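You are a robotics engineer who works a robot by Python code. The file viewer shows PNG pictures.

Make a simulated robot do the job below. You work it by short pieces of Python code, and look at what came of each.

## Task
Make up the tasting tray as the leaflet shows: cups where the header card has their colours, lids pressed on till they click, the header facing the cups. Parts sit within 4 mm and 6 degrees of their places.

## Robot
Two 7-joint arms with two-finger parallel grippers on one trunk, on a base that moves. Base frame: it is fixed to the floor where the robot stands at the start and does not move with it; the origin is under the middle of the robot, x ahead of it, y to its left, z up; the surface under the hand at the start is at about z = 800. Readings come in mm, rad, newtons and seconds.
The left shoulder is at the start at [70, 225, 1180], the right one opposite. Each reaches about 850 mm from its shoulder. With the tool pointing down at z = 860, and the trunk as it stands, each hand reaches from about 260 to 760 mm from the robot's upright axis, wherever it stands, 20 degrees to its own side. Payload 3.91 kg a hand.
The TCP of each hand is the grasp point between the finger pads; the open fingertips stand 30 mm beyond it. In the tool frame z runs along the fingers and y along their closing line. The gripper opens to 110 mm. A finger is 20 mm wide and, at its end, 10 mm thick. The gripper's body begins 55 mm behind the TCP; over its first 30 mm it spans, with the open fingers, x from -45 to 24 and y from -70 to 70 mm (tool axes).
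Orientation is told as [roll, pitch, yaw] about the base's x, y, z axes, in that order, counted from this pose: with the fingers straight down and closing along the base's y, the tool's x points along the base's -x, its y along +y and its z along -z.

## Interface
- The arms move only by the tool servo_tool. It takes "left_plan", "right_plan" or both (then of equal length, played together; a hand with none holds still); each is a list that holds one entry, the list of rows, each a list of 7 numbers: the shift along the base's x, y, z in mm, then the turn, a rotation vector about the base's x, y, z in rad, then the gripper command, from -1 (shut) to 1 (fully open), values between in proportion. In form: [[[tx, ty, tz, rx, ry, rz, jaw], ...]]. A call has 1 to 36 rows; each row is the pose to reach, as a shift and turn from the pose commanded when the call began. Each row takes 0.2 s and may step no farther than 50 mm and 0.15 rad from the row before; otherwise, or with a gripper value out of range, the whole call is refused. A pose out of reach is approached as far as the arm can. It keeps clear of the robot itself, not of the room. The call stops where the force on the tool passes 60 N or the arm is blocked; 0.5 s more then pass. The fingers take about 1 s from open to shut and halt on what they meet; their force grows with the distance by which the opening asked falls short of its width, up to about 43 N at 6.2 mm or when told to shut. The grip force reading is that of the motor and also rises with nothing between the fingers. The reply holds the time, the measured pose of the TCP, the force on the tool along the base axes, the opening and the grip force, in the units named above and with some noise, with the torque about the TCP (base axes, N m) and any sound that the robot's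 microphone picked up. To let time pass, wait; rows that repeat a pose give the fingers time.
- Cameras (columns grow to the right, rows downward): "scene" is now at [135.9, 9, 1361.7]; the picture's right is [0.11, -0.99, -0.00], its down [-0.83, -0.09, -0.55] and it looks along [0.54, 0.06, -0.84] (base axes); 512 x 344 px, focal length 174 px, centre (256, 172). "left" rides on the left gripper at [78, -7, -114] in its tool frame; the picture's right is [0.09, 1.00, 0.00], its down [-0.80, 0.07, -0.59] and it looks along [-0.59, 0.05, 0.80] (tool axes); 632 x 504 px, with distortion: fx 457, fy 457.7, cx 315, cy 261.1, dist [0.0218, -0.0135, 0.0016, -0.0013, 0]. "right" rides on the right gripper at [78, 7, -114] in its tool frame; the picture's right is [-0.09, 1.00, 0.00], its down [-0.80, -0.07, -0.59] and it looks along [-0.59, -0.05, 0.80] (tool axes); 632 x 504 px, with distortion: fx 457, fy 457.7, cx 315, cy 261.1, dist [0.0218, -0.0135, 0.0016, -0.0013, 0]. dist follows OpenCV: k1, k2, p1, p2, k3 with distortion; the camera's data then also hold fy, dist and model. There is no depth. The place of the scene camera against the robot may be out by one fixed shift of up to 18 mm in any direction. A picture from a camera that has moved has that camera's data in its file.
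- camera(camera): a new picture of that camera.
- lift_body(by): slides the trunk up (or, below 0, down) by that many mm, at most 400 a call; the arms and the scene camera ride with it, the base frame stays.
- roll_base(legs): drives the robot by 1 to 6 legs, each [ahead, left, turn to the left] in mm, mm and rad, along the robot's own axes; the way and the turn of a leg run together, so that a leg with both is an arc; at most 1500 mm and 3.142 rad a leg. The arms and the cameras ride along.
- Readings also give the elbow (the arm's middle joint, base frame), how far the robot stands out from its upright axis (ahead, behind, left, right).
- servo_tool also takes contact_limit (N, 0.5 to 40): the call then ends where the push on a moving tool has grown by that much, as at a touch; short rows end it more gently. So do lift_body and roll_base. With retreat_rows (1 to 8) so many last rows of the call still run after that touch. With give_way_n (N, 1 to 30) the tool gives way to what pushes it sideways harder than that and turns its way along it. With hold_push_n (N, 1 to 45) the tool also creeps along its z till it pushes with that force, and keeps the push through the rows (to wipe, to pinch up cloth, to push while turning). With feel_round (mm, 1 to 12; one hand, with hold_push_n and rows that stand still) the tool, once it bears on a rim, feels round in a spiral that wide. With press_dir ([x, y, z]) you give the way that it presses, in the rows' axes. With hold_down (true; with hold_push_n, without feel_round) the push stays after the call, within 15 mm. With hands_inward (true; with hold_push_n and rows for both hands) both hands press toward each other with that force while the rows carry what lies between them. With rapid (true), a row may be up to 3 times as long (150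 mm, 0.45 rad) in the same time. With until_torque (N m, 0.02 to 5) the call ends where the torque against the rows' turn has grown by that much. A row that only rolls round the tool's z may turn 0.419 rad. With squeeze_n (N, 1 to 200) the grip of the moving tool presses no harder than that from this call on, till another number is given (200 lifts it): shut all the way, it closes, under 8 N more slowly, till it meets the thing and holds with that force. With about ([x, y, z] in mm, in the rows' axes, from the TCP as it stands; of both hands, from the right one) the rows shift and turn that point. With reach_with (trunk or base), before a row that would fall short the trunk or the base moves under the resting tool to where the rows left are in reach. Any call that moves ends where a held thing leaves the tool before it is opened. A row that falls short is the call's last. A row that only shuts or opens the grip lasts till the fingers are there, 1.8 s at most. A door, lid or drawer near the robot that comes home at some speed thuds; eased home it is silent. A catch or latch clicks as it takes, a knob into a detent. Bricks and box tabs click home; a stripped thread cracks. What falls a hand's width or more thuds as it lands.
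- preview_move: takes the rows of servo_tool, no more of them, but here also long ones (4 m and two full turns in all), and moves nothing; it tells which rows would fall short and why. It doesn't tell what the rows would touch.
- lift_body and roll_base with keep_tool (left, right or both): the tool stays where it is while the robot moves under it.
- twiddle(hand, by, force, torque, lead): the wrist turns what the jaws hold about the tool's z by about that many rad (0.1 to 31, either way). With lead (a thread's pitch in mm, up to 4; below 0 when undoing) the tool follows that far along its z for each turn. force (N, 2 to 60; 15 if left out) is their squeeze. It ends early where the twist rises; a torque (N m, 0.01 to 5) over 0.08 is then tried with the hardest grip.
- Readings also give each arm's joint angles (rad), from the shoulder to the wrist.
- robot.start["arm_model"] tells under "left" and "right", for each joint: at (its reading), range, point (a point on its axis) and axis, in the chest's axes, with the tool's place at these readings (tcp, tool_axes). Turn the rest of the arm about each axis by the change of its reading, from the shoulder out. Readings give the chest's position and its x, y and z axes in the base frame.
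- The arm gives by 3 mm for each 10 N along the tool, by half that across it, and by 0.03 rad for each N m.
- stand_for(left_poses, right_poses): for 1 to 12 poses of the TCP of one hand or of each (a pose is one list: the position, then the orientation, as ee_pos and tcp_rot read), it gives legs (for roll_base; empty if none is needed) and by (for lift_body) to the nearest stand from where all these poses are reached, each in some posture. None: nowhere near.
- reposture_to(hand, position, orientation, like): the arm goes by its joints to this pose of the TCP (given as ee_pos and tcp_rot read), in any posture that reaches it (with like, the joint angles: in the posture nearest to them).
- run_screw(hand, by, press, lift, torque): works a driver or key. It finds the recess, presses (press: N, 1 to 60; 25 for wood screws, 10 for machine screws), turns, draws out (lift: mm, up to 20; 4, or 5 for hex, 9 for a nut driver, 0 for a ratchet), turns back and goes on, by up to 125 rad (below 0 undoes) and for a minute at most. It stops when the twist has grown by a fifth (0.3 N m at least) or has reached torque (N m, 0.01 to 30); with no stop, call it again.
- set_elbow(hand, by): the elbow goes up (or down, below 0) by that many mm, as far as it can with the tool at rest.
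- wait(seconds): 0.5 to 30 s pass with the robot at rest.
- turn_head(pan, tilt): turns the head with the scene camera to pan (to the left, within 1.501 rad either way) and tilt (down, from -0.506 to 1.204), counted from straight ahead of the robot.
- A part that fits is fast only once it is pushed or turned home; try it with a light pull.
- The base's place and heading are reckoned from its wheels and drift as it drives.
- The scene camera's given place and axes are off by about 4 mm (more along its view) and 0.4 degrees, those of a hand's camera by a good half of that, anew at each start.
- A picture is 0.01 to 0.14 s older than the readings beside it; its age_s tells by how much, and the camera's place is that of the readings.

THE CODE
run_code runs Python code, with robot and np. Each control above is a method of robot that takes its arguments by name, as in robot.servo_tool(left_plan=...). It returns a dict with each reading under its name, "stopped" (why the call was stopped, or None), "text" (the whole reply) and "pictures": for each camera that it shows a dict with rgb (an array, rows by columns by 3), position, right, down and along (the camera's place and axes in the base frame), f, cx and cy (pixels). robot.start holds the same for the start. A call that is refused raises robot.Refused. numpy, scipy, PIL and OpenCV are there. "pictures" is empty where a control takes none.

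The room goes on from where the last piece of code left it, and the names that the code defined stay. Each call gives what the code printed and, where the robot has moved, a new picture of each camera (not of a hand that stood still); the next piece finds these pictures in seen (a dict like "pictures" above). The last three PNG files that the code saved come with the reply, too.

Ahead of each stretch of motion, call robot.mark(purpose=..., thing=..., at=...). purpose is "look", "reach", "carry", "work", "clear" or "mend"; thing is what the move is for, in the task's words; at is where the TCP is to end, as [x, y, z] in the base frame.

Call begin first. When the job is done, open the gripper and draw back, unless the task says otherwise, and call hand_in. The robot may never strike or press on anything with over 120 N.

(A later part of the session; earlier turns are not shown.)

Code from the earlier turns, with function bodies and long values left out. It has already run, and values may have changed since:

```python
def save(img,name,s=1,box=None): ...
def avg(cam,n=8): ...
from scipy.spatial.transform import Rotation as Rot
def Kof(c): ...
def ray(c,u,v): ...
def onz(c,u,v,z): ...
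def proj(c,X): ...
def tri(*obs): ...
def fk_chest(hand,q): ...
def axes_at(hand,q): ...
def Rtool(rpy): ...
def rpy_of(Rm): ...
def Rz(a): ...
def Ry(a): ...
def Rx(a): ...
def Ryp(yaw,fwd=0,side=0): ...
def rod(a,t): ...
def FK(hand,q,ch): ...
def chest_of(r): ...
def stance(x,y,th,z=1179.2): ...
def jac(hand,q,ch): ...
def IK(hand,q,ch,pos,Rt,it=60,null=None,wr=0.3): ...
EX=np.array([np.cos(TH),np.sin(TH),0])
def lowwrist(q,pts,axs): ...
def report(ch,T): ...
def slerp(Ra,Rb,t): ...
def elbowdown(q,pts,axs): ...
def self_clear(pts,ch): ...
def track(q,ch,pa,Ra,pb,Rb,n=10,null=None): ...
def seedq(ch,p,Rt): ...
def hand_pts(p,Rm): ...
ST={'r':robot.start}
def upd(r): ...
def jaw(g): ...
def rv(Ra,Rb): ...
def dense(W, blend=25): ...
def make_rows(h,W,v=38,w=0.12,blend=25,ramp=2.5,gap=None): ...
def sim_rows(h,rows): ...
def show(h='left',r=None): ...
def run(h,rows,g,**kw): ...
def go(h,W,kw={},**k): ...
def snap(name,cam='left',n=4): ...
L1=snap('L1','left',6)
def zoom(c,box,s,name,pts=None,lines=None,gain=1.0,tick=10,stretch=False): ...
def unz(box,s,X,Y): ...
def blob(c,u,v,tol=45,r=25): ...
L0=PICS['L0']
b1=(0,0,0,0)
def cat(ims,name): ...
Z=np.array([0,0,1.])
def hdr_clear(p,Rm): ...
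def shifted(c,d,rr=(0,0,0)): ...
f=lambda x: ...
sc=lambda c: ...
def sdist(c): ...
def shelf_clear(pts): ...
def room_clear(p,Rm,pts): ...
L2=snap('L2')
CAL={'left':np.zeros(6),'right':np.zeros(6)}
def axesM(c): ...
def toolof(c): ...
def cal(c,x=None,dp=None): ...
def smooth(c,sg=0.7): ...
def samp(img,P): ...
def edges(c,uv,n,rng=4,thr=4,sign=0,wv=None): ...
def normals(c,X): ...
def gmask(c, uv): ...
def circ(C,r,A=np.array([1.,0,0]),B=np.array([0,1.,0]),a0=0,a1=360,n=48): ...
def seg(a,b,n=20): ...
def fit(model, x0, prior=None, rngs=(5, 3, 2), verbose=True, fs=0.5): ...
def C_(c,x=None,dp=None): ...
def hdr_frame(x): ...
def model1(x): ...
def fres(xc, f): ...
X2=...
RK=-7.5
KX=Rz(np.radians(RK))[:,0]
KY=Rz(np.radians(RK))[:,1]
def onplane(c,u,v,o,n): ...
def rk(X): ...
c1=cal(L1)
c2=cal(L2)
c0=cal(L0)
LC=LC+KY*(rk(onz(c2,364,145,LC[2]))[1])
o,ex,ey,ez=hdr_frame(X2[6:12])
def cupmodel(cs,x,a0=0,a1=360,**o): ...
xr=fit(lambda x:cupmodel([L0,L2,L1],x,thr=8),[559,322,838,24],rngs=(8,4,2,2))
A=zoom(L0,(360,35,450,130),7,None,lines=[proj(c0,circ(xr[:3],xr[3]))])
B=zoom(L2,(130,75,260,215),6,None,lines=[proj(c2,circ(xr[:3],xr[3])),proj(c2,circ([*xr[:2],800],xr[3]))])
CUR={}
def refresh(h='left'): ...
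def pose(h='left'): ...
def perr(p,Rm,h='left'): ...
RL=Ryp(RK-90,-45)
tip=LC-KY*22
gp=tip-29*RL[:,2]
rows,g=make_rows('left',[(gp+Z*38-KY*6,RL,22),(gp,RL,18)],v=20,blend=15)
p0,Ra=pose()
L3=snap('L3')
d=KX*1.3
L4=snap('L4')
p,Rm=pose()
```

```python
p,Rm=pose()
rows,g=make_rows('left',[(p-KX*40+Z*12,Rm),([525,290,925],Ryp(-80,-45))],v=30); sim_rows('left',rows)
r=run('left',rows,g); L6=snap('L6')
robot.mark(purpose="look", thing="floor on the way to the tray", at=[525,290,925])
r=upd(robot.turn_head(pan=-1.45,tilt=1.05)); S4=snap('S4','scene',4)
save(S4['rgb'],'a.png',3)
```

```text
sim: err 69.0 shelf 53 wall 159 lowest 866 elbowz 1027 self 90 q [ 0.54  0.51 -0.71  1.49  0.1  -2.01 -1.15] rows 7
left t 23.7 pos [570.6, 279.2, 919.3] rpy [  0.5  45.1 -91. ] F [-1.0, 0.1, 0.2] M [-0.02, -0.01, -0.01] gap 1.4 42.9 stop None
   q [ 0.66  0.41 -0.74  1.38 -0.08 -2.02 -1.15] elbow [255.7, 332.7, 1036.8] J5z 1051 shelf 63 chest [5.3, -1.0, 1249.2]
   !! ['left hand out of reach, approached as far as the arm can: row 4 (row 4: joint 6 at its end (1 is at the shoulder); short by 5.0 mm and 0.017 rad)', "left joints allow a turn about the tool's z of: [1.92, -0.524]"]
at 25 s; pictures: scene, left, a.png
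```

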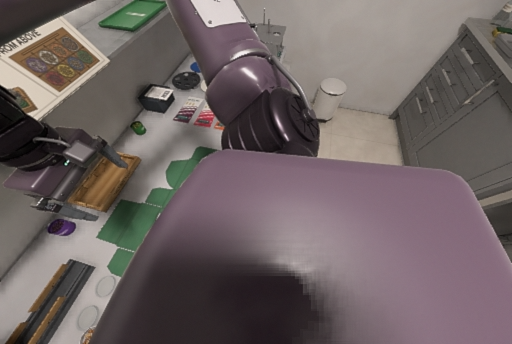

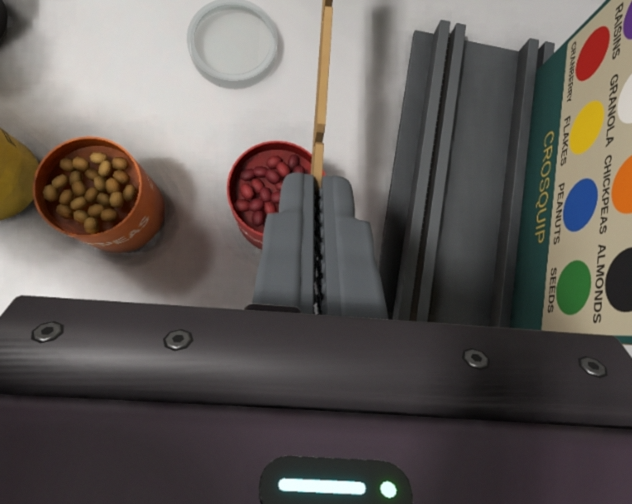

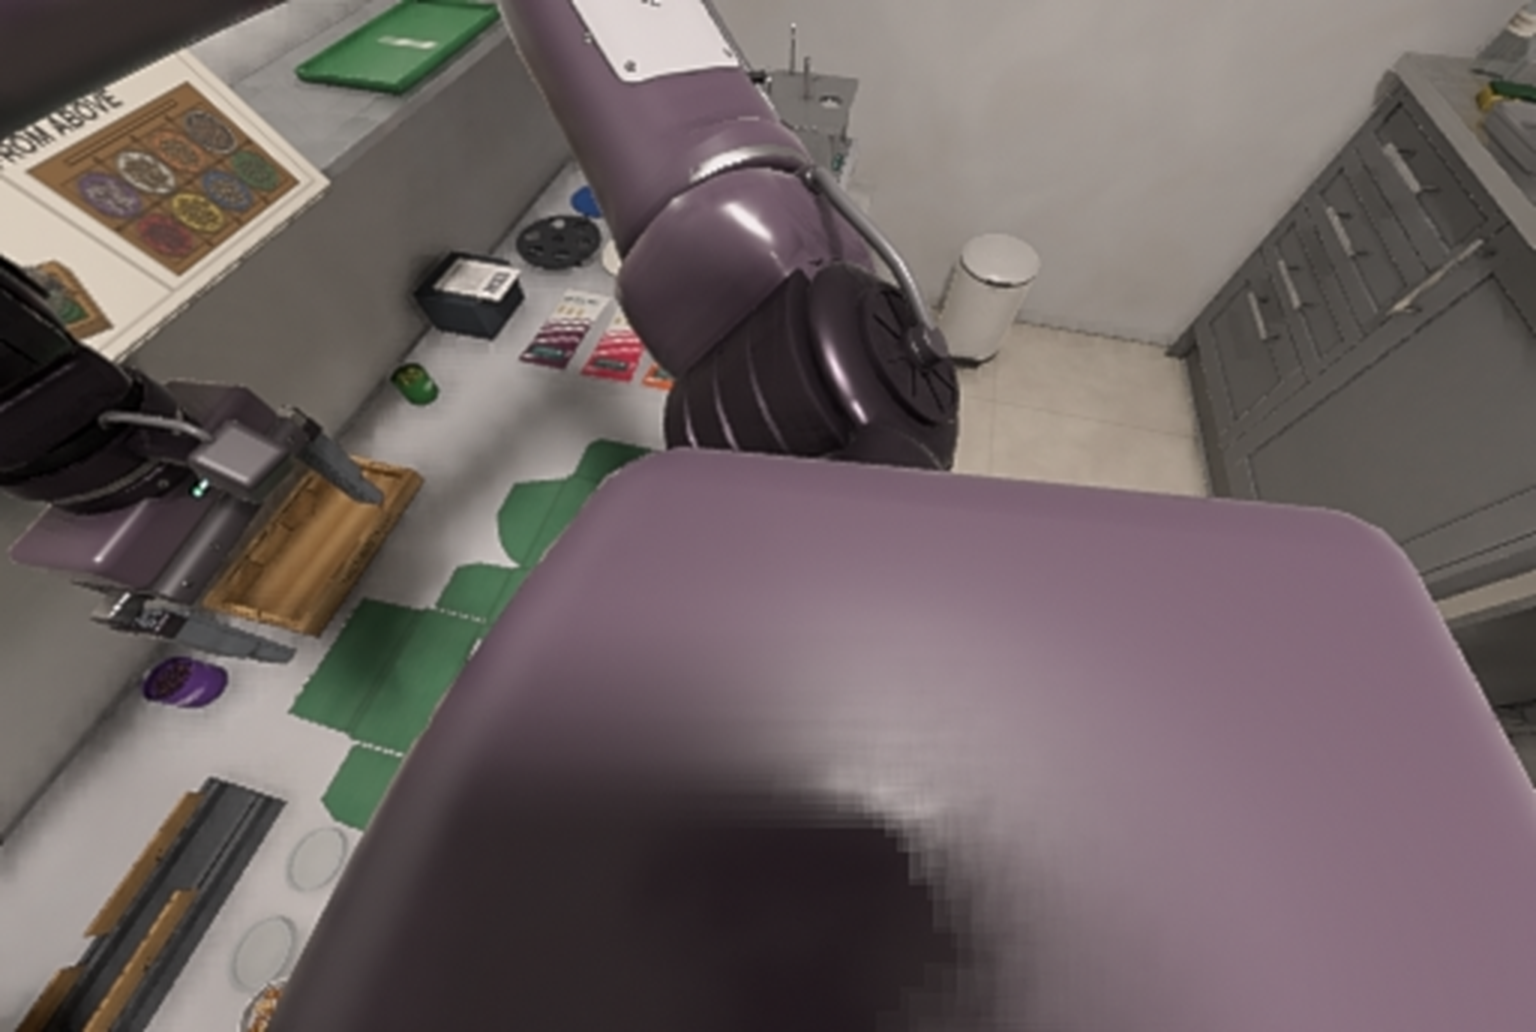

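```python
for uv in((1190,350),(1215,495),(985,360),(1030,325)): print(onz(sc(S4),uv[0]/3,uv[1]/3,0))
S4=snap('S4','scene',16); zoom(S4,(0,10,115,125),12,'a.png',tick=20)
def leg(a,b):
    th=b[2]-a[2]; d=Rz(-a[2])[:2,:2]@(np.array(b[:2])-a[:2])
    M=np.eye(2) if abs(th)<1e-6 else np.array([[np.sin(th),-(1-np.cos(th))],[1-np.cos(th),np.sin(th)]])/th
    return [*map(float,np.linalg.solve(M,d)),float(th)]
def along(a,l,t):
    th=l[2]*t; M=np.eye(2) if abs(th)<1e-6 else np.array([[np.sin(th),-(1-np.cos(th))],[1-np.cos(th),np.sin(th)]])/th
    return np.r_[np.array(a[:2])+Rz(a[2])[:2,:2]@M@np.array(l[:2])*t,a[2]+th]
B0=np.array(ST['r']['robot x, y, heading']); B1=np.array([-22,-100,np.radians(-6)]); B2=np.array([-17,-320,np.radians(-42)])
legs=[leg(B0,B1),leg(B1,B2)]; print(B0,legs)
p,Rm=pose(); u=Rm[:,2].copy(); u[2]=0; u/=np.linalg.norm(u); endL=p+u*(20+22+113)
for a,l in((B0,legs[0]),(B1,legs[1])):
    for t in np.linspace(0,1,5):
        b=along(a,l,t); e=Rz(b[2])@(endL-[*B0[:2],0])+[*b[:2],0]; print(b,'x\' %.0f'%(b[:2]@EX[:2]),rk(e)[:2],Rz(b[2])@p+[*b[:2],0])
ch=stance(-17,-320,-42,1250); q=np.array(ST['r']['left_joint angles']); pa,Ra,_,_=FK('left',q,ch); print(pa)
print(track(q,ch,pa,Ra,np.array([695,-370,905.]),Ryp(-97,-45)))
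```

```text
[-1347.58 -1800.12     0.  ]
[-1243.75 -1128.37     0.  ]
[ -562.5  -1650.57     0.  ]
[ -756.16 -1867.92     0.  ]
[-2.1  1.6 -0. ] [[-14.562047455290598, -102.54909719969825, -0.10471975511965978], [95.61484670223084, -202.25693110313205, -0.6283185307179586]]
[-2.1  1.6 -0. ] x' -2 [-78.62 111.12] [568.65 281.48 918.91]
[ -6.08 -23.99  -0.03] x' -3 [-66.18  71.57] [571.8  240.86 918.91]
[-10.72 -49.46  -0.05] x' -5 [-54.78  31.7 ] [573.89 200.17 918.91]
[-16.03 -74.8   -0.08] x' -7 [-44.43  -8.45] [574.92 159.44 918.91]
[ -22.  -100.    -0.1] x' -10 [-35.14 -48.86] [574.88 118.69 918.91]
[ -22.  -100.    -0.1] x' -10 [-35.14 -48.86] [574.88 118.69 918.91]
[  -7.73 -154.02   -0.26] x' 11 [  49.21 -194.55] [616.01 -31.39 918.91]
[  -2.08 -209.6    -0.42] x' 23 [ 109.74 -351.63] [ 633.17 -186.06  918.91]
[  -5.19 -265.39   -0.58] x' 26 [ 144.94 -516.25] [ 625.91 -341.51  918.91]
[ -17.   -320.     -0.73] x' 21 [ 153.96 -684.34] [ 594.43 -493.91  918.91]
[ 592.53 -493.87  922.07]
(array([ 0.79,  0.44, -0.51,  0.88,  0.01, -2.  , -1.04]), np.float64(12.257841541166714), np.float64(43.084501676651925), np.float64(104.09761653216898), np.float64(1041.186094785239))
at 25 s; pictures: a.png
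```

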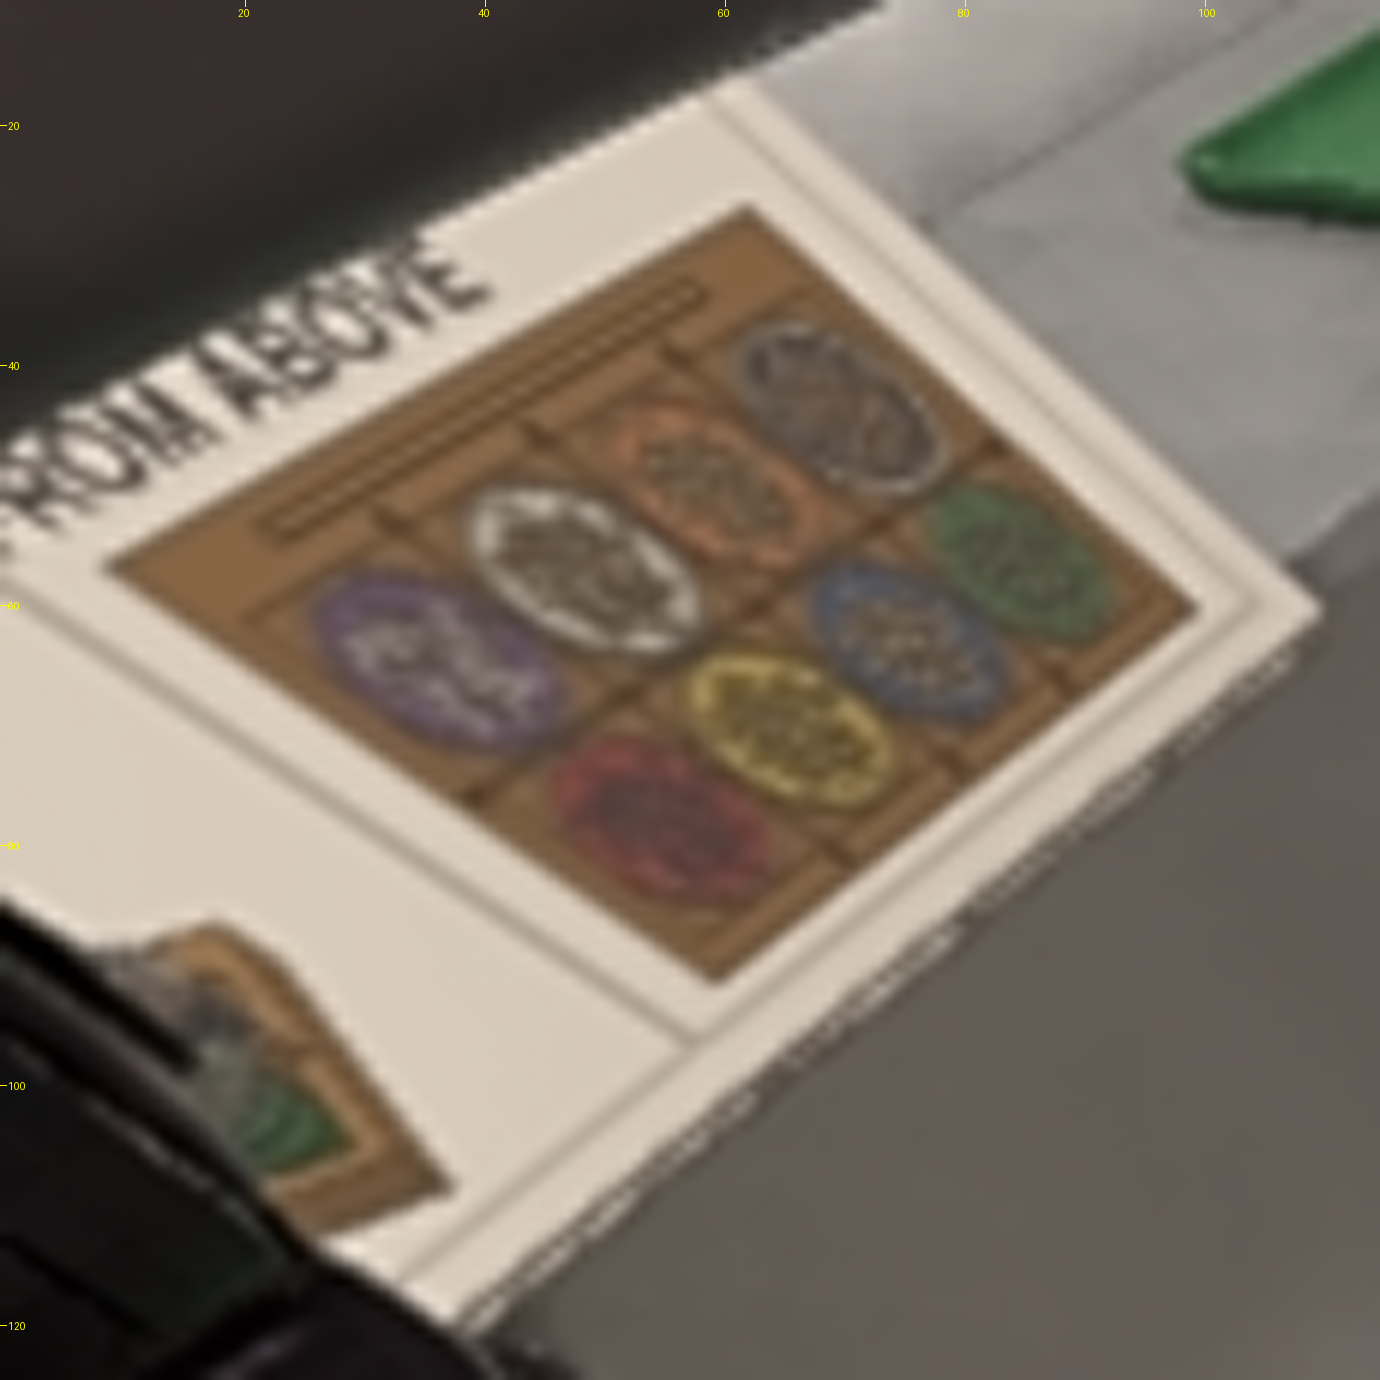

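```python
robot.mark(purpose="carry", thing="long divider", at=[594,-494,919])
r=upd(robot.roll_base(legs=legs)); print(r['text'])
r=upd(robot.turn_head(pan=0.75,tilt=0.8))
S5=snap('S5','scene',10); L7=snap('L7'); R2=snap('R2','right')
save(S5['rgb'],'a.png',3)
```

```text
time: 28.7
left_ee_pos: [601.7, -476.0, 919.4]
left_tcp_rot: [0.006, 0.789, -2.304]
left_force: [0.2, 0.2, -0.5]
left_moment: [0.02, 0.0, -0.02]
left_finger_gap: 1.4
left_grip_force: 42.6
left_joint angles: [0.661, 0.408, -0.737, 1.382, -0.082, -2.019, -1.15]
left_elbow: [395.1, -232.7, 1037.2]
right_ee_pos: [168.9, -719.2, 1112.0]
right_tcp_rot: [0.001, 0.004, -0.716]
right_force: [-0.2, 0.0, -0.1]
right_moment: [-0.02, 0.0, -0.02]
right_finger_gap: 110.1
right_grip_force: 0.1
right_joint angles: [2.286, 0.822, -1.955, 2.119, -1.466, 0.483, 2.801]
right_elbow: [-115.9, -797.3, 1387.2]
trunk travel left (down, up): [-745.0, 195.0]
robot x, y, heading: [-14.5, -310.5, -0.712]
stands out: [626.0, 265.0, 412.0, 506.0]
chest position: [-8.8, -318.1, 1250.6]
chest axes: [[0.7564, -0.6541, -0.0041], [0.6541, 0.7564, 0.0003], [0.0029, -0.003, 1.0]]
head pan, tilt: [-1.449, 1.052]
at 31 s; pictures: scene, right, left, a.png
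```

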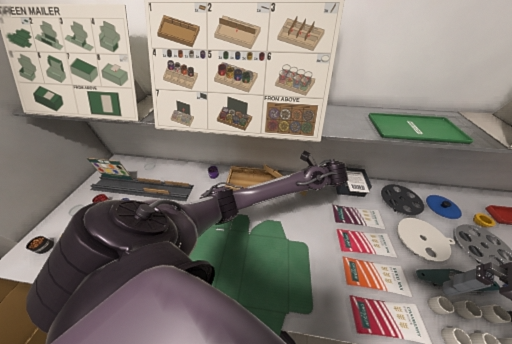

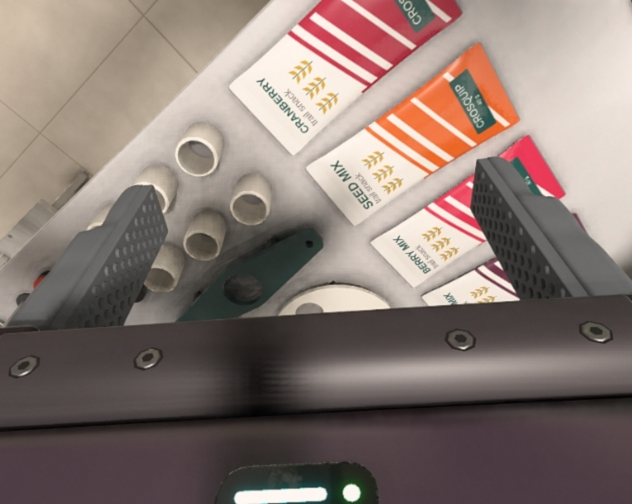

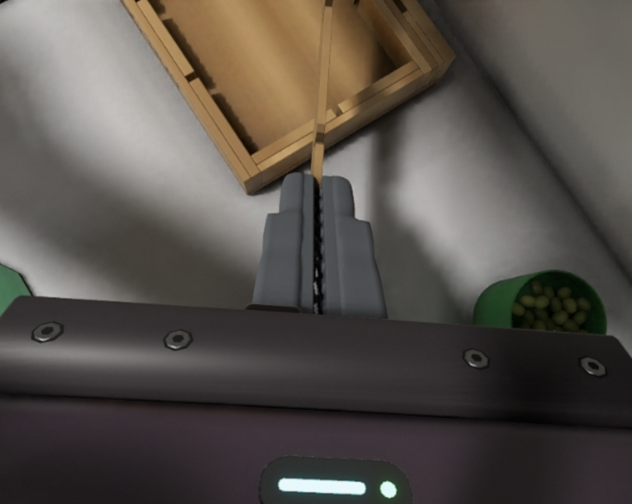

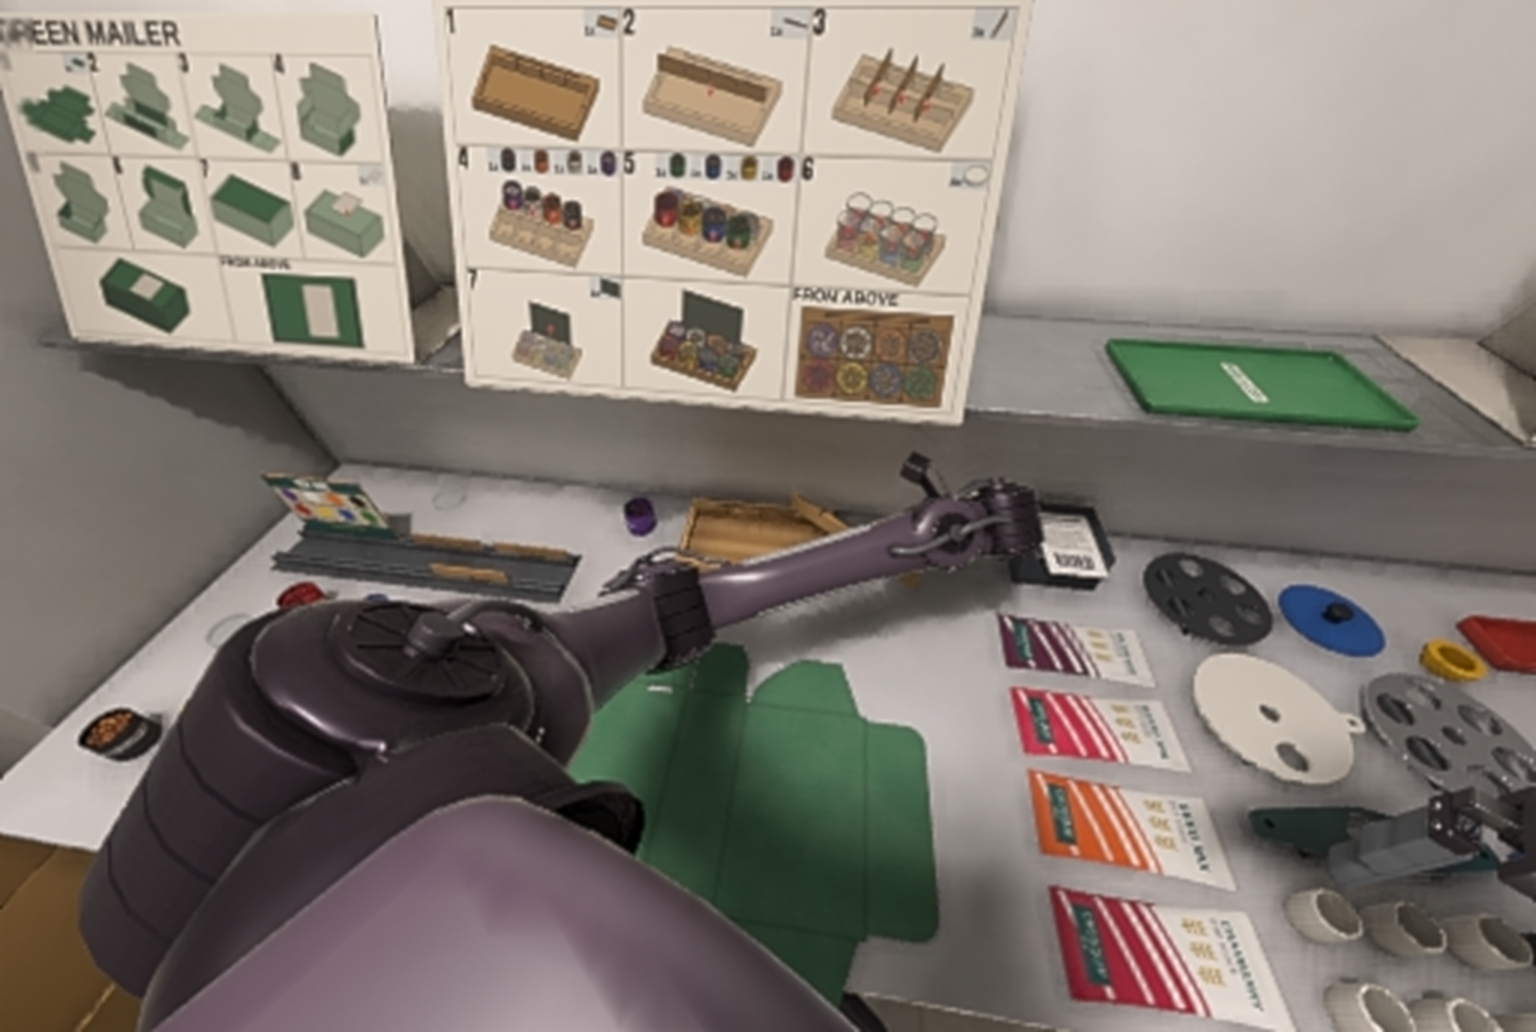

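```python
L7=snap('L7','left',8)
zoom(L7,(110,0,470,210),4.4,'a.png',tick=20,gain=1.5)
S5=snap('S5','scene',16); zoom(S5,(150,50,330,145),8,'b.png',tick=20)
c7=cal(L7)
for z in (800,830,835,838): print(z,onz(c7,247,194,z),onz(c7,456,58,z),onz(c7,247,181,z),onz(c7,330,113,z),onz(c7,190,77,z))
```

```text
800 [ 610.48 -417.26  800.  ] [ 768.4  -425.98  800.  ] [ 615.23 -411.01  800.  ] [ 681.03 -407.09  800.  ] [ 627.37 -339.3   800.  ]
830 [ 606.81 -425.82  830.  ] [ 746.54 -433.53  830.  ] [ 611.02 -420.28  830.  ] [ 669.24 -416.81  830.  ] [ 621.75 -356.84  830.  ]
835 [ 606.2  -427.24  835.  ] [ 742.89 -434.79  835.  ] [ 610.32 -421.83  835.  ] [ 667.27 -418.44  835.  ] [ 620.82 -359.76  835.  ]
838 [ 605.83 -428.1   838.  ] [ 740.71 -435.54  838.  ] [ 609.9  -422.76  838.  ] [ 666.09 -419.41  838.  ] [ 620.26 -361.51  838.  ]
at 31 s; pictures: a.png, b.png
```

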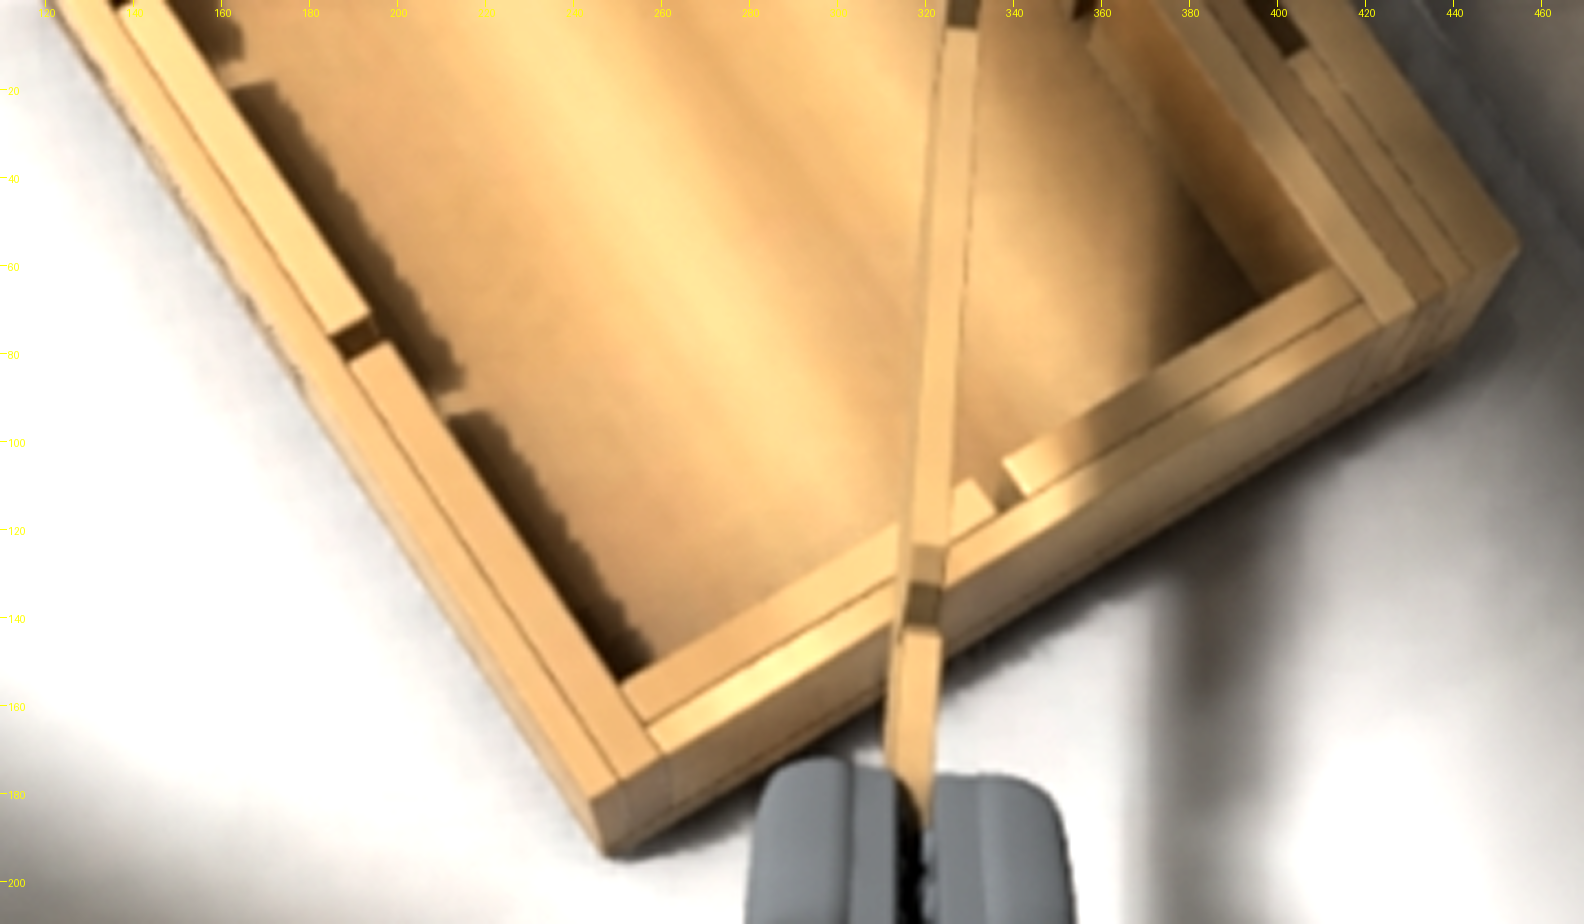

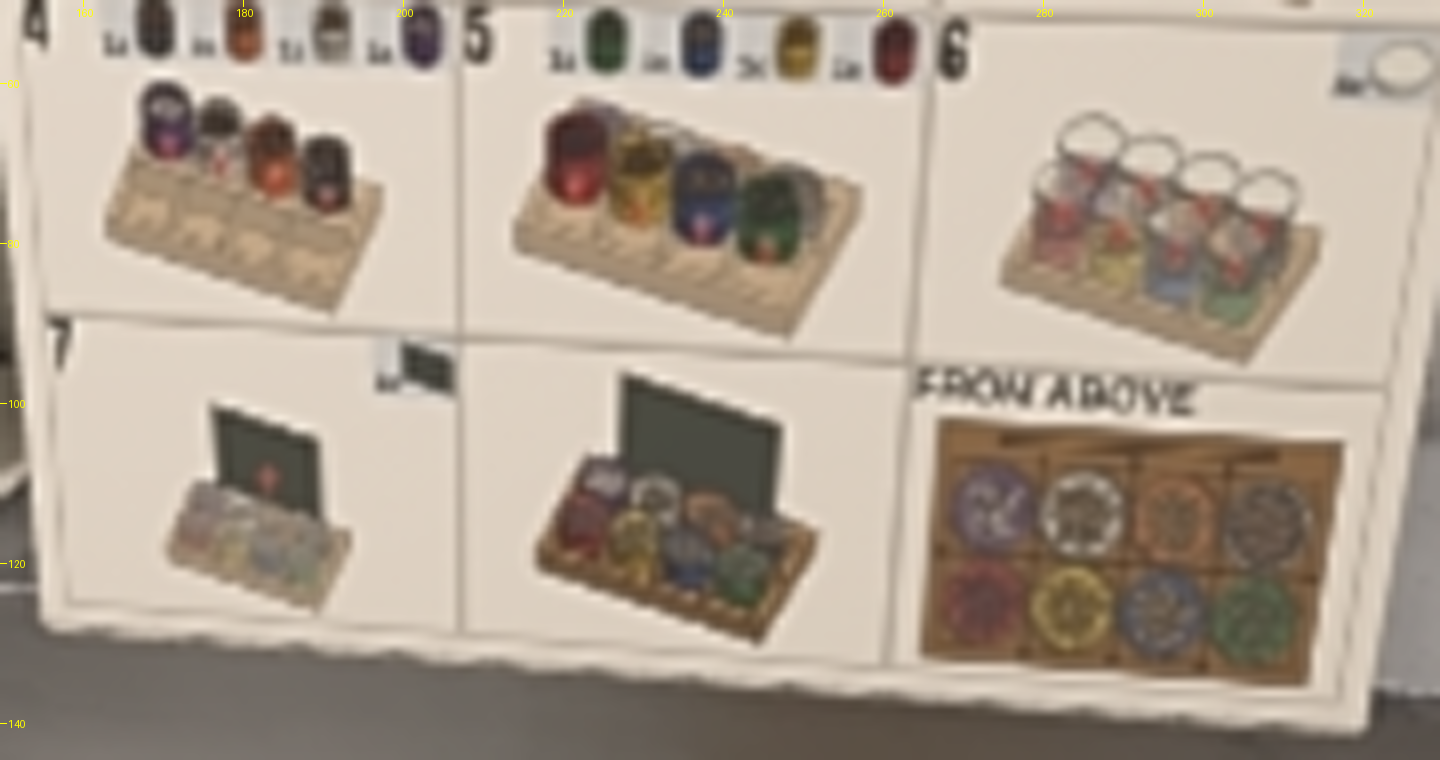

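```python
bx=(110,0); U=lambda X,Y:unz(bx,4.4,X,Y)
bot=onz(c7,*U(606,856),800); 
for z in (833,835,837): print(z,onz(c7,*U(588,797),z),bot)
TP=dict(oFR=(588,797),oBR=(1519,244),iFR=(618,684),iBR=(1332,266),sR1=(997,513),sR2=(1027,495),sR3=(974,476),sR4=(1002,459),f1=(327,333),f2=(349,362),f3=(368,311),f4=(388,341),g2=(117,10),h1=(1284,61),h2=(1310,47),lFR=(643,725),lBR=(1362,301),b1=(1413,307),b2=(1445,286),b3=(1470,269),wF=(622,779))
T0={k:onz(c7,*U(*v),835) for k,v in TP.items()}
ex=T0['oBR']-T0['oFR']; ex/=np.linalg.norm(ex); print(np.degrees(np.arctan2(ex[1],ex[0]))); ey=np.cross(Z,ex)
d=T0['g2']-T0['wF']; print(np.degrees(np.arctan2(d[1],d[0]))-90)
O=(T0['sR1']+T0['sR2'])/2+ey*113.7; print(O)
for k,v in T0.items(): print(k,round((v-O)@ex,1),round((v-O)@ey,1),end=' | ')
# held divider in the tool frame, from the grasp
pg,Rg=toolof(L4); DV=Rg.T@(LC-pg); DR=Rg.T@Rz(np.radians(RK)); print('\n',DV,DR)
```

```text
833 [ 609.16 -419.96  833.  ] [ 610.58 -417.46  800.  ]
835 [ 608.9  -420.59  835.  ] [ 610.58 -417.46  800.  ]
837 [ 608.63 -421.22  837.  ] [ 610.58 -417.46  800.  ]
-5.306780348794645
-5.192184875425156
[ 681.48 -308.75  835.  ]
oFR -61.9 -118.1 | oBR 73.3 -118.1 | iFR -51.8 -108.3 | iBR 51.2 -108.4 | sR1 -2.2 -113.7 | sR2 2.2 -113.7 | sR3 -2.0 -108.4 | sR4 2.1 -108.3 | f1 -57.9 -54.0 | f2 -57.6 -58.4 | f3 -52.3 -54.0 | f4 -52.3 -58.5 | g2 -57.7 -6.1 | h1 61.7 -82.6 | h2 65.7 -82.7 | lFR -52.0 -114.1 | lBR 51.8 -114.1 | b1 56.8 -118.1 | b2 61.9 -117.9 | b3 65.9 -117.6 | wF -57.5 -118.3 | 
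 [20.97  0.79 40.21] [[-0.    0.71  0.71]
 [ 1.    0.    0.  ]
 [-0.    0.71 -0.71]]
at 31 s; pictures: none, as the robot has not moved
```

```python
T0={k:onz(c7,*U(*v),828) for k,v in TP.items()}
ex=T0['oBR']-T0['oFR']; ex/=np.linalg.norm(ex); ey=np.cross(Z,ex); TY=np.degrees(np.arctan2(ex[1],ex[0]))
O=(T0['f1']+T0['f2'])/2+ey*54; O=O+ex*(((T0['sR1']+T0['sR2'])/2-O)@ex); print(O,TY)
for k,v in T0.items(): print(k,round((v-O)@ex,1),round((v-O)@ey,1),end=' | ')
def tool_for(objp,objR,v,Rr):
    Rm=objR@Rr.T; return np.array(objp)-Rm@v,Rm
tp,tR=tool_for([O[0],O[1],890],Rz(np.radians(TY)),DV,DR); print('\n',tp)
def safe_go(h,W,minshelf=12,kw={},**k):
    rows,g=make_rows(h,W,**k); q,out=sim_rows(h,rows); t=robot.preview_move(**{h+'_plan':[rows]})['text']
    if t!='every row is in reach' or out[:,1].min()<minshelf: print('NOT RUN',t,out[:,0].round(0),out[:,1].round(0)); return None
    r=run(h,rows,g,**kw); perr(np.array(W[-1][0]),W[-1][1],h); return r
p,Rm=pose(); robot.mark(purpose="carry", thing="long divider", at=[float(x) for x in tp])
mid=(p+tp)/2+np.array([18,-8,-4])
r=safe_go('left',[(mid,slerp(Rm,tR,.5)),(tp,tR)],v=30,blend=60)
```

```text
[ 684.31 -307.04  828.  ] -5.306780348794638
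oFR -63.9 -117.8 | oBR 75.5 -117.8 | iFR -53.4 -107.7 | iBR 52.8 -107.8 | sR1 -2.2 -113.3 | sR2 2.2 -113.2 | sR3 -2.0 -107.8 | sR4 2.2 -107.7 | f1 -59.6 -51.7 | f2 -59.3 -56.3 | f3 -54.0 -51.7 | f4 -53.9 -56.3 | g2 -59.5 -2.3 | h1 63.6 -81.2 | h2 67.7 -81.3 | lFR -53.6 -113.6 | lBR 53.4 -113.7 | b1 58.6 -117.7 | b2 63.8 -117.5 | b3 68.0 -117.3 | wF -59.3 -118.0 | 
 [ 679.66 -350.03  903.69]
sim: err 24.3 shelf 43 wall 707 lowest 867 elbowz 1042 self 103 q [ 0.73  0.44 -0.44  0.96 -0.1  -2.01 -0.92] rows 8
NOT RUN left hand would fall short: row 5, 6, 7, 8 (row 5: joint 6 at its end (1 is at the shoulder); short by 22.0 mm and 0.122 rad; another posture of the arm reaches the last pose; with reach_with the robot looks for a place from which the rows are in reach) [ 4.  5.  6.  8. 13. 20. 24. 24.] [45. 43. 45. 45. 45. 48. 49. 49.]
at 31 s; pictures: scene
```

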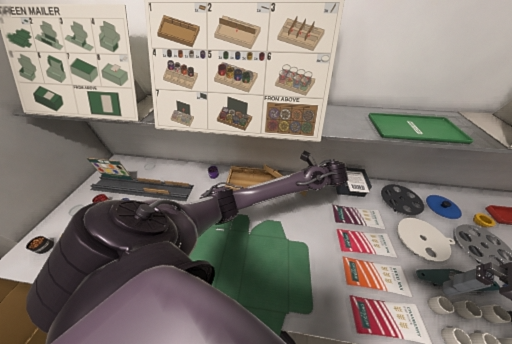

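```python
ch=chest_of(ST['r']); q0=np.array(ST['r']['left_joint angles']); pa,Ra,_,_=FK('left',q0,ch)
for dz in (30,45,60):
    c2_=(ch[0]+Z*dz,ch[1]); q=IK('left',q0,c2_,pa,Ra)[0]
    for top in (880,867,835):
        t2,_=tool_for([O[0],O[1],top],Rz(np.radians(TY)),DV,DR); q,w,s1,s2,ez=track(q,c2_,pa if top==880 else t1,Ra if top==880 else tR,t2,tR); t1=t2; print(dz,top,q,round(w,1),round(s1))
r=upd(robot.lift_body(by=45,keep_tool='left')); show()
tp,tR=tool_for([O[0],O[1],882],Rz(np.radians(TY)),DV,DR); p,Rm=pose()
r=safe_go('left',[(tp,tR)],v=30)
if r: L8=snap('L8','left',8); zoom(L8,(100,0,540,320),3.5,'a.png',tick=20,gain=1.4)
```

```text
30 880 [ 0.73  0.41 -0.54  0.86  0.09 -1.96 -1.03] 0.0 43
30 867 [ 0.74  0.39 -0.54  0.82  0.09 -1.92 -1.02] 0.0 51
30 835 [ 0.76  0.34 -0.56  0.67  0.1  -1.82 -1.  ] 0.0 60
45 880 [ 0.74  0.39 -0.54  0.81  0.09 -1.92 -1.02] 0.0 41
45 867 [ 0.74  0.37 -0.55  0.75  0.09 -1.88 -1.01] 0.0 45
45 835 [ 0.78  0.31 -0.56  0.59  0.09 -1.77 -0.98] 0.0 53
60 880 [ 0.74  0.37 -0.55  0.75  0.09 -1.87 -1.  ] 0.0 38
60 867 [ 0.76  0.35 -0.55  0.68  0.09 -1.83 -0.99] 0.0 39
60 835 [ 0.81  0.28 -0.57  0.47  0.09 -1.7  -0.97] 0.0 46
left t 33.3 pos [601.8, -475.8, 918.9] rpy [   0.3   45.1 -132.1] F [-0.4, -0.1, 0.4] M [-0.02, 0.0, 0.01] gap 1.4 42.8 stop None
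   q [ 0.65  0.4  -0.81  1.29 -0.01 -1.93 -1.14] elbow [389.7, -232.6, 1075.6] J5z 1057 shelf 47 chest [-8.9, -317.8, 1294.0]
sim: err 0.0 shelf 42 wall 706 lowest 870 elbowz 1078 self 99 q [ 0.71  0.41 -0.56  0.87  0.14 -1.95 -1.06] rows 8
left t 35.3 pos [678.7, -347.6, 896.7] rpy [ -0.1  45.1 -95.2] F [-0.5, -0.8, 0.0] M [0.01, 0.0, 0.01] gap 1.4 43.5 stop None
   q [ 0.71  0.41 -0.54  0.87  0.11 -1.95 -1.04] elbow [408.4, -234.4, 1094.7] J5z 1038 shelf 45 chest [-8.4, -317.6, 1294.0]
   !! ["left joints allow a turn about the tool's z of: [3.142, -0.349]"]
   err [0.14 1.63 1.68] rot mrad [3.61 0.88 2.39] | reading-cam [-1.1   0.79 -0.67] [ 0.25  0.29 -3.48]
at 35 s; pictures: scene, right, left, a.png
```

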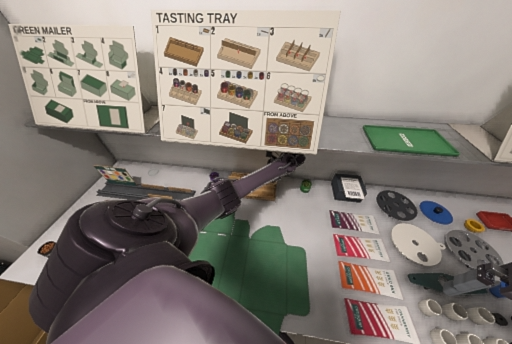

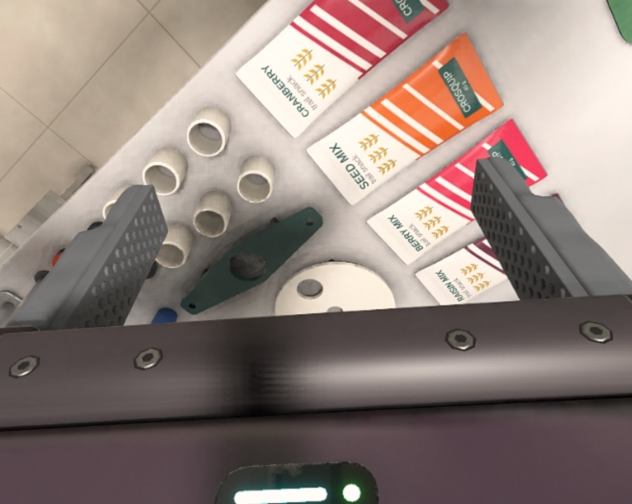

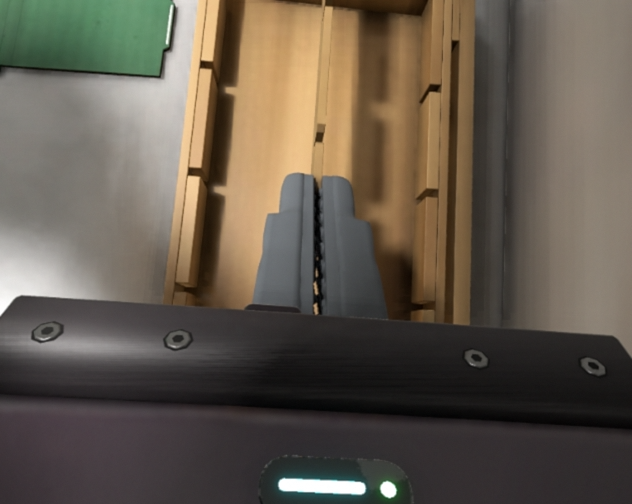

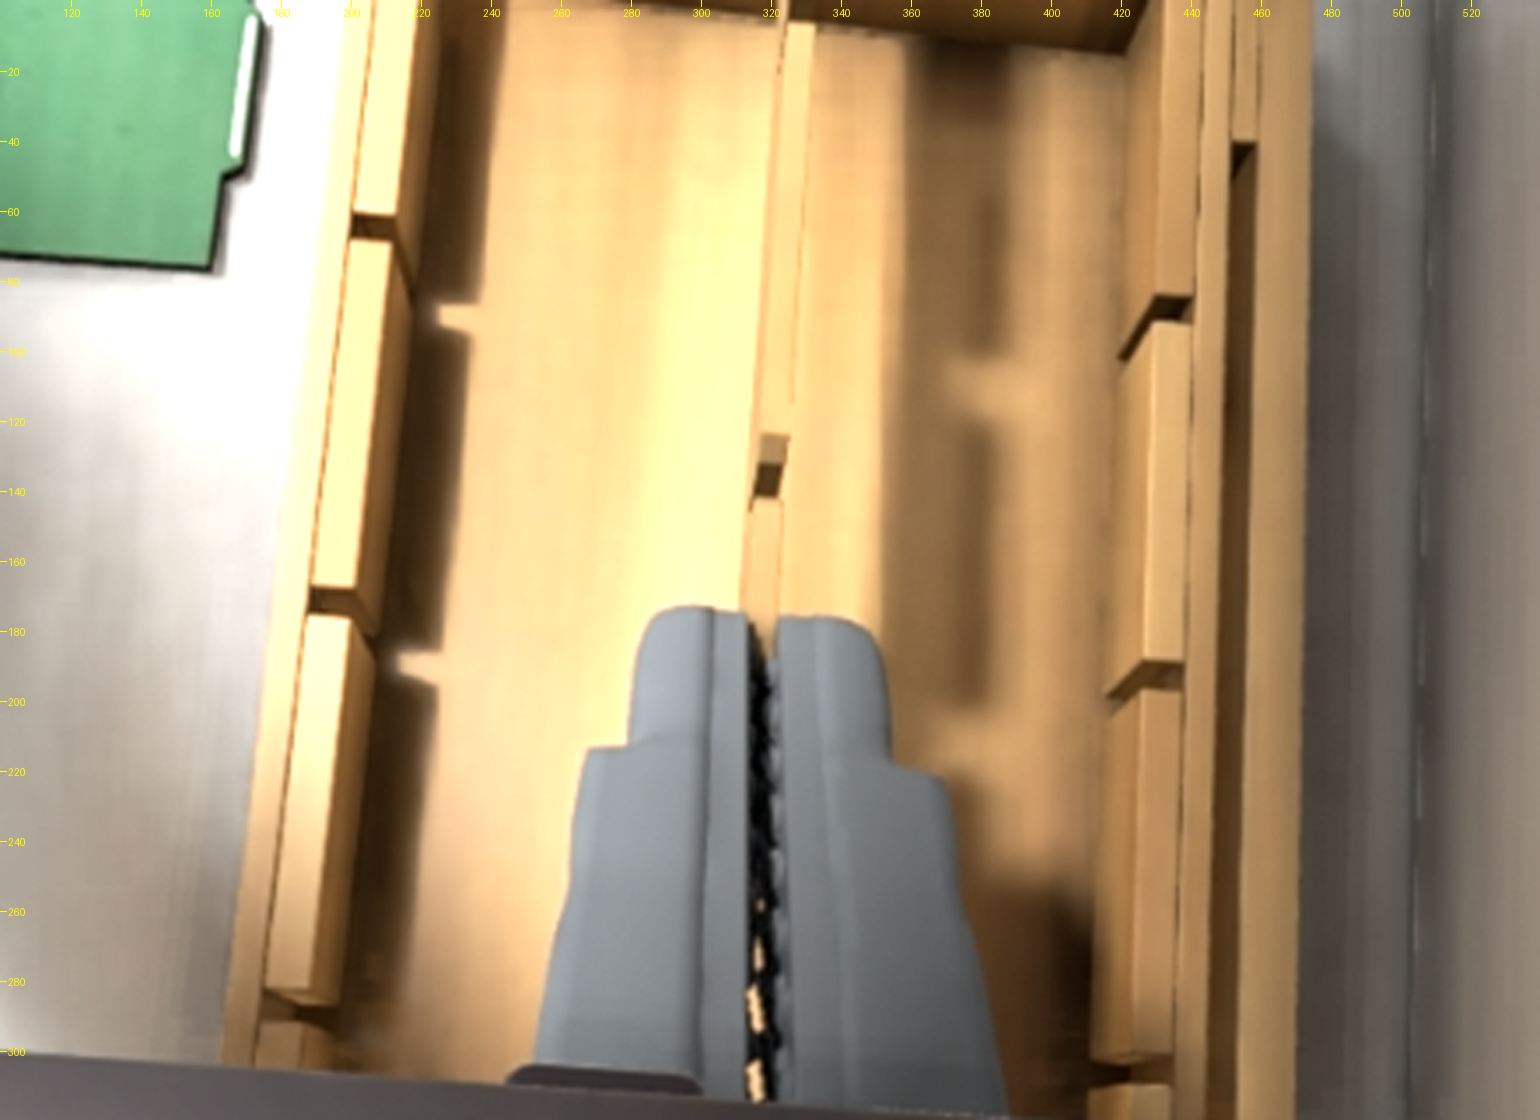

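```python
TD=dict(cx=53.5,cy=107.8,sw=2.15,fo=63.9,bo=75.5,so=117.8,h1=63.6,h2=67.8,hy=81.2,pit=54.0)
def tframe(t): return np.array(t[:3]),Rz(np.radians(t[3]))
def tray_edges(t,D=TD,which='all'):
    o,A=tframe(t); f=lambda a,b,n=8:o+seg([*a,0],[*b,0],n)@A.T; E={}; p=D['pit']
    for k in range(4):
        y0=(k-2)*p+5; y1=y0+p-10
        E['fi%d'%k]=f((-D['cx'],y0),(-D['cx'],y1)); E['bi%d'%k]=f((D['cx'],y0),(D['cx'],y1))
        E['fo%d'%k]=f((-D['fo'],y0),(-D['fo'],y1)); E['bo%d'%k]=f((D['bo'],y0),(D['bo'],y1))
    for k in(-1,0,1):
        for s in(-1,1):
            E['fs%d%d'%(k,s)]=f((-D['cx']-4.4,k*p+s*D['sw']),(-D['cx']-1.4,k*p+s*D['sw']),4); E['bs%d%d'%(k,s)]=f((D['cx']+1.4,k*p+s*D['sw']),(D['cx']+4.4,k*p+s*D['sw']),4)
    for e,nm in((-1,'r'),(1,'l')):
        for s in(-1,1):
            E[nm+'i%d'%s]=f((s*6,e*D['cy']),(s*49,e*D['cy'])); E[nm+'o%d'%s]=f((s*6,e*D['so']),(s*55,e*D['so']))
            E[nm+'s%d'%s]=f((s*D['sw'],e*(D['cy']+1.4)),(s*D['sw'],e*(D['cy']+4.4)),4)
        E[nm+'h']=f((D['h1']+1,e*D['hy']),(D['h2']-1,e*D['hy']),3)
    E['h1']=f((D['h1'],-78),(D['h1'],78),24); E['h2']=f((D['h2'],-78),(D['h2'],78),24)
    return E
DK=['cx','cy','sw','fo','bo','so','h1','h2','hy']
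def tray_model(c,t,D=TD,keys=None,xc=None,dp=None,thr=6):
    cc=C_(c,xc,dp); return [(cc,X,dict(thr=thr,maxr=(2 if k[1] in 's12' else 3))) for k,X in tray_edges(t,D).items() if keys is None or k.startswith(keys)]
def m2(x):
    D=dict(TD,**dict(zip(DK,x[4:13])))
    return tray_model(L7,x[:4],D,('fi','bi','fs','bs','r','h','bo','fo'))+tray_model(L8,x[:4],D,('fi','bi','fs','bs','lh','h','bo','fo'),dp=x[13:19])
x0=np.r_[O,TY,[TD[k] for k in DK],np.zeros(6)]
# coarse start for the second view from hand-picked slot corners
c8=cal(L8); U8=lambda X,Y:unz((100,0),3.5,X,Y); A=Rz(np.radians(TY))
for uv in((397,214),(392,240),(357,589),(350,617),(1156,296),(1153,321),(1143,661),(1140,690)): print(((onz(c8,*U8(*uv),828)-O)@A)[:2],end=' ')
print()
X3=fit(m2,x0,prior=lambda x:np.r_[(x[4:13]-x0[4:13])/1,x[13:16]/.3,x[16:19]/1],rngs=(3,3,2,1.5),verbose=True); print(X3)
zoom(L8,(140,0,520,320),4,'a.png',tick=20,gain=1.3,lines=[proj(c,X) for c,X,o in m2(X3) if c['src'] is L8])
zoom(L7,(110,0,470,210),4.4,'b.png',tick=20,gain=1.3,lines=[proj(c,X) for c,X,o in m2(X3) if c['src'] is L7])
```

```text
[-53.28  58.09] [-53.58  54.12] [-53.06   3.17] [-53.57  -0.83] [55.24 57.73] [54.93 53.84] [55.26  3.13] [54.98 -1.08] 
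n [8, 5, 7, 4, 7, 0, 3, 0, 0, 0, 0, 0, 0, 0, 0, 0, 4, 0, 4, 0, 0, 0, 0, 0, 0, 0, 0, 0, 6, 8, 4, 7, 6, 4, 3, 1, 1, 0, 0, 1, 0, 8, 7, 8, 8, 8, 7, 8, 8, 5, 7, 5, 8, 4, 4, 4, 4, 4, 4, 4, 4, 4, 4, 4, 4, 3, 21, 21] 
rms [0.25 0.41 0.74 0.09 0.27 0.   1.54 0.   0.   0.   0.   0.   0.   0.   0.   0.   0.06 0.   0.17 0.   0.   0.   0.   0.   0.   0.   0.   0.   0.18 0.17 0.13 0.12 0.29
 0.09 0.12 0.11 0.06 0.   0.   0.65 0.   0.31 0.19 0.26 0.19 0.17 0.21 0.09 0.13 0.12 0.16 0.21 0.21 0.29 0.21 0.41 0.25 0.14 0.18 0.1  0.16 0.22 0.22 0.1  0.11 0.14
 0.12 0.16]
[ 683.93 -306.86  827.82   -5.16   53.66  107.84    2.1    63.88   76.17  118.04   64.07   68.25   81.25   -1.07   -0.24   -2.51   -0.14    0.13    0.1 ]
at 35 s; pictures: a.png, b.png
```

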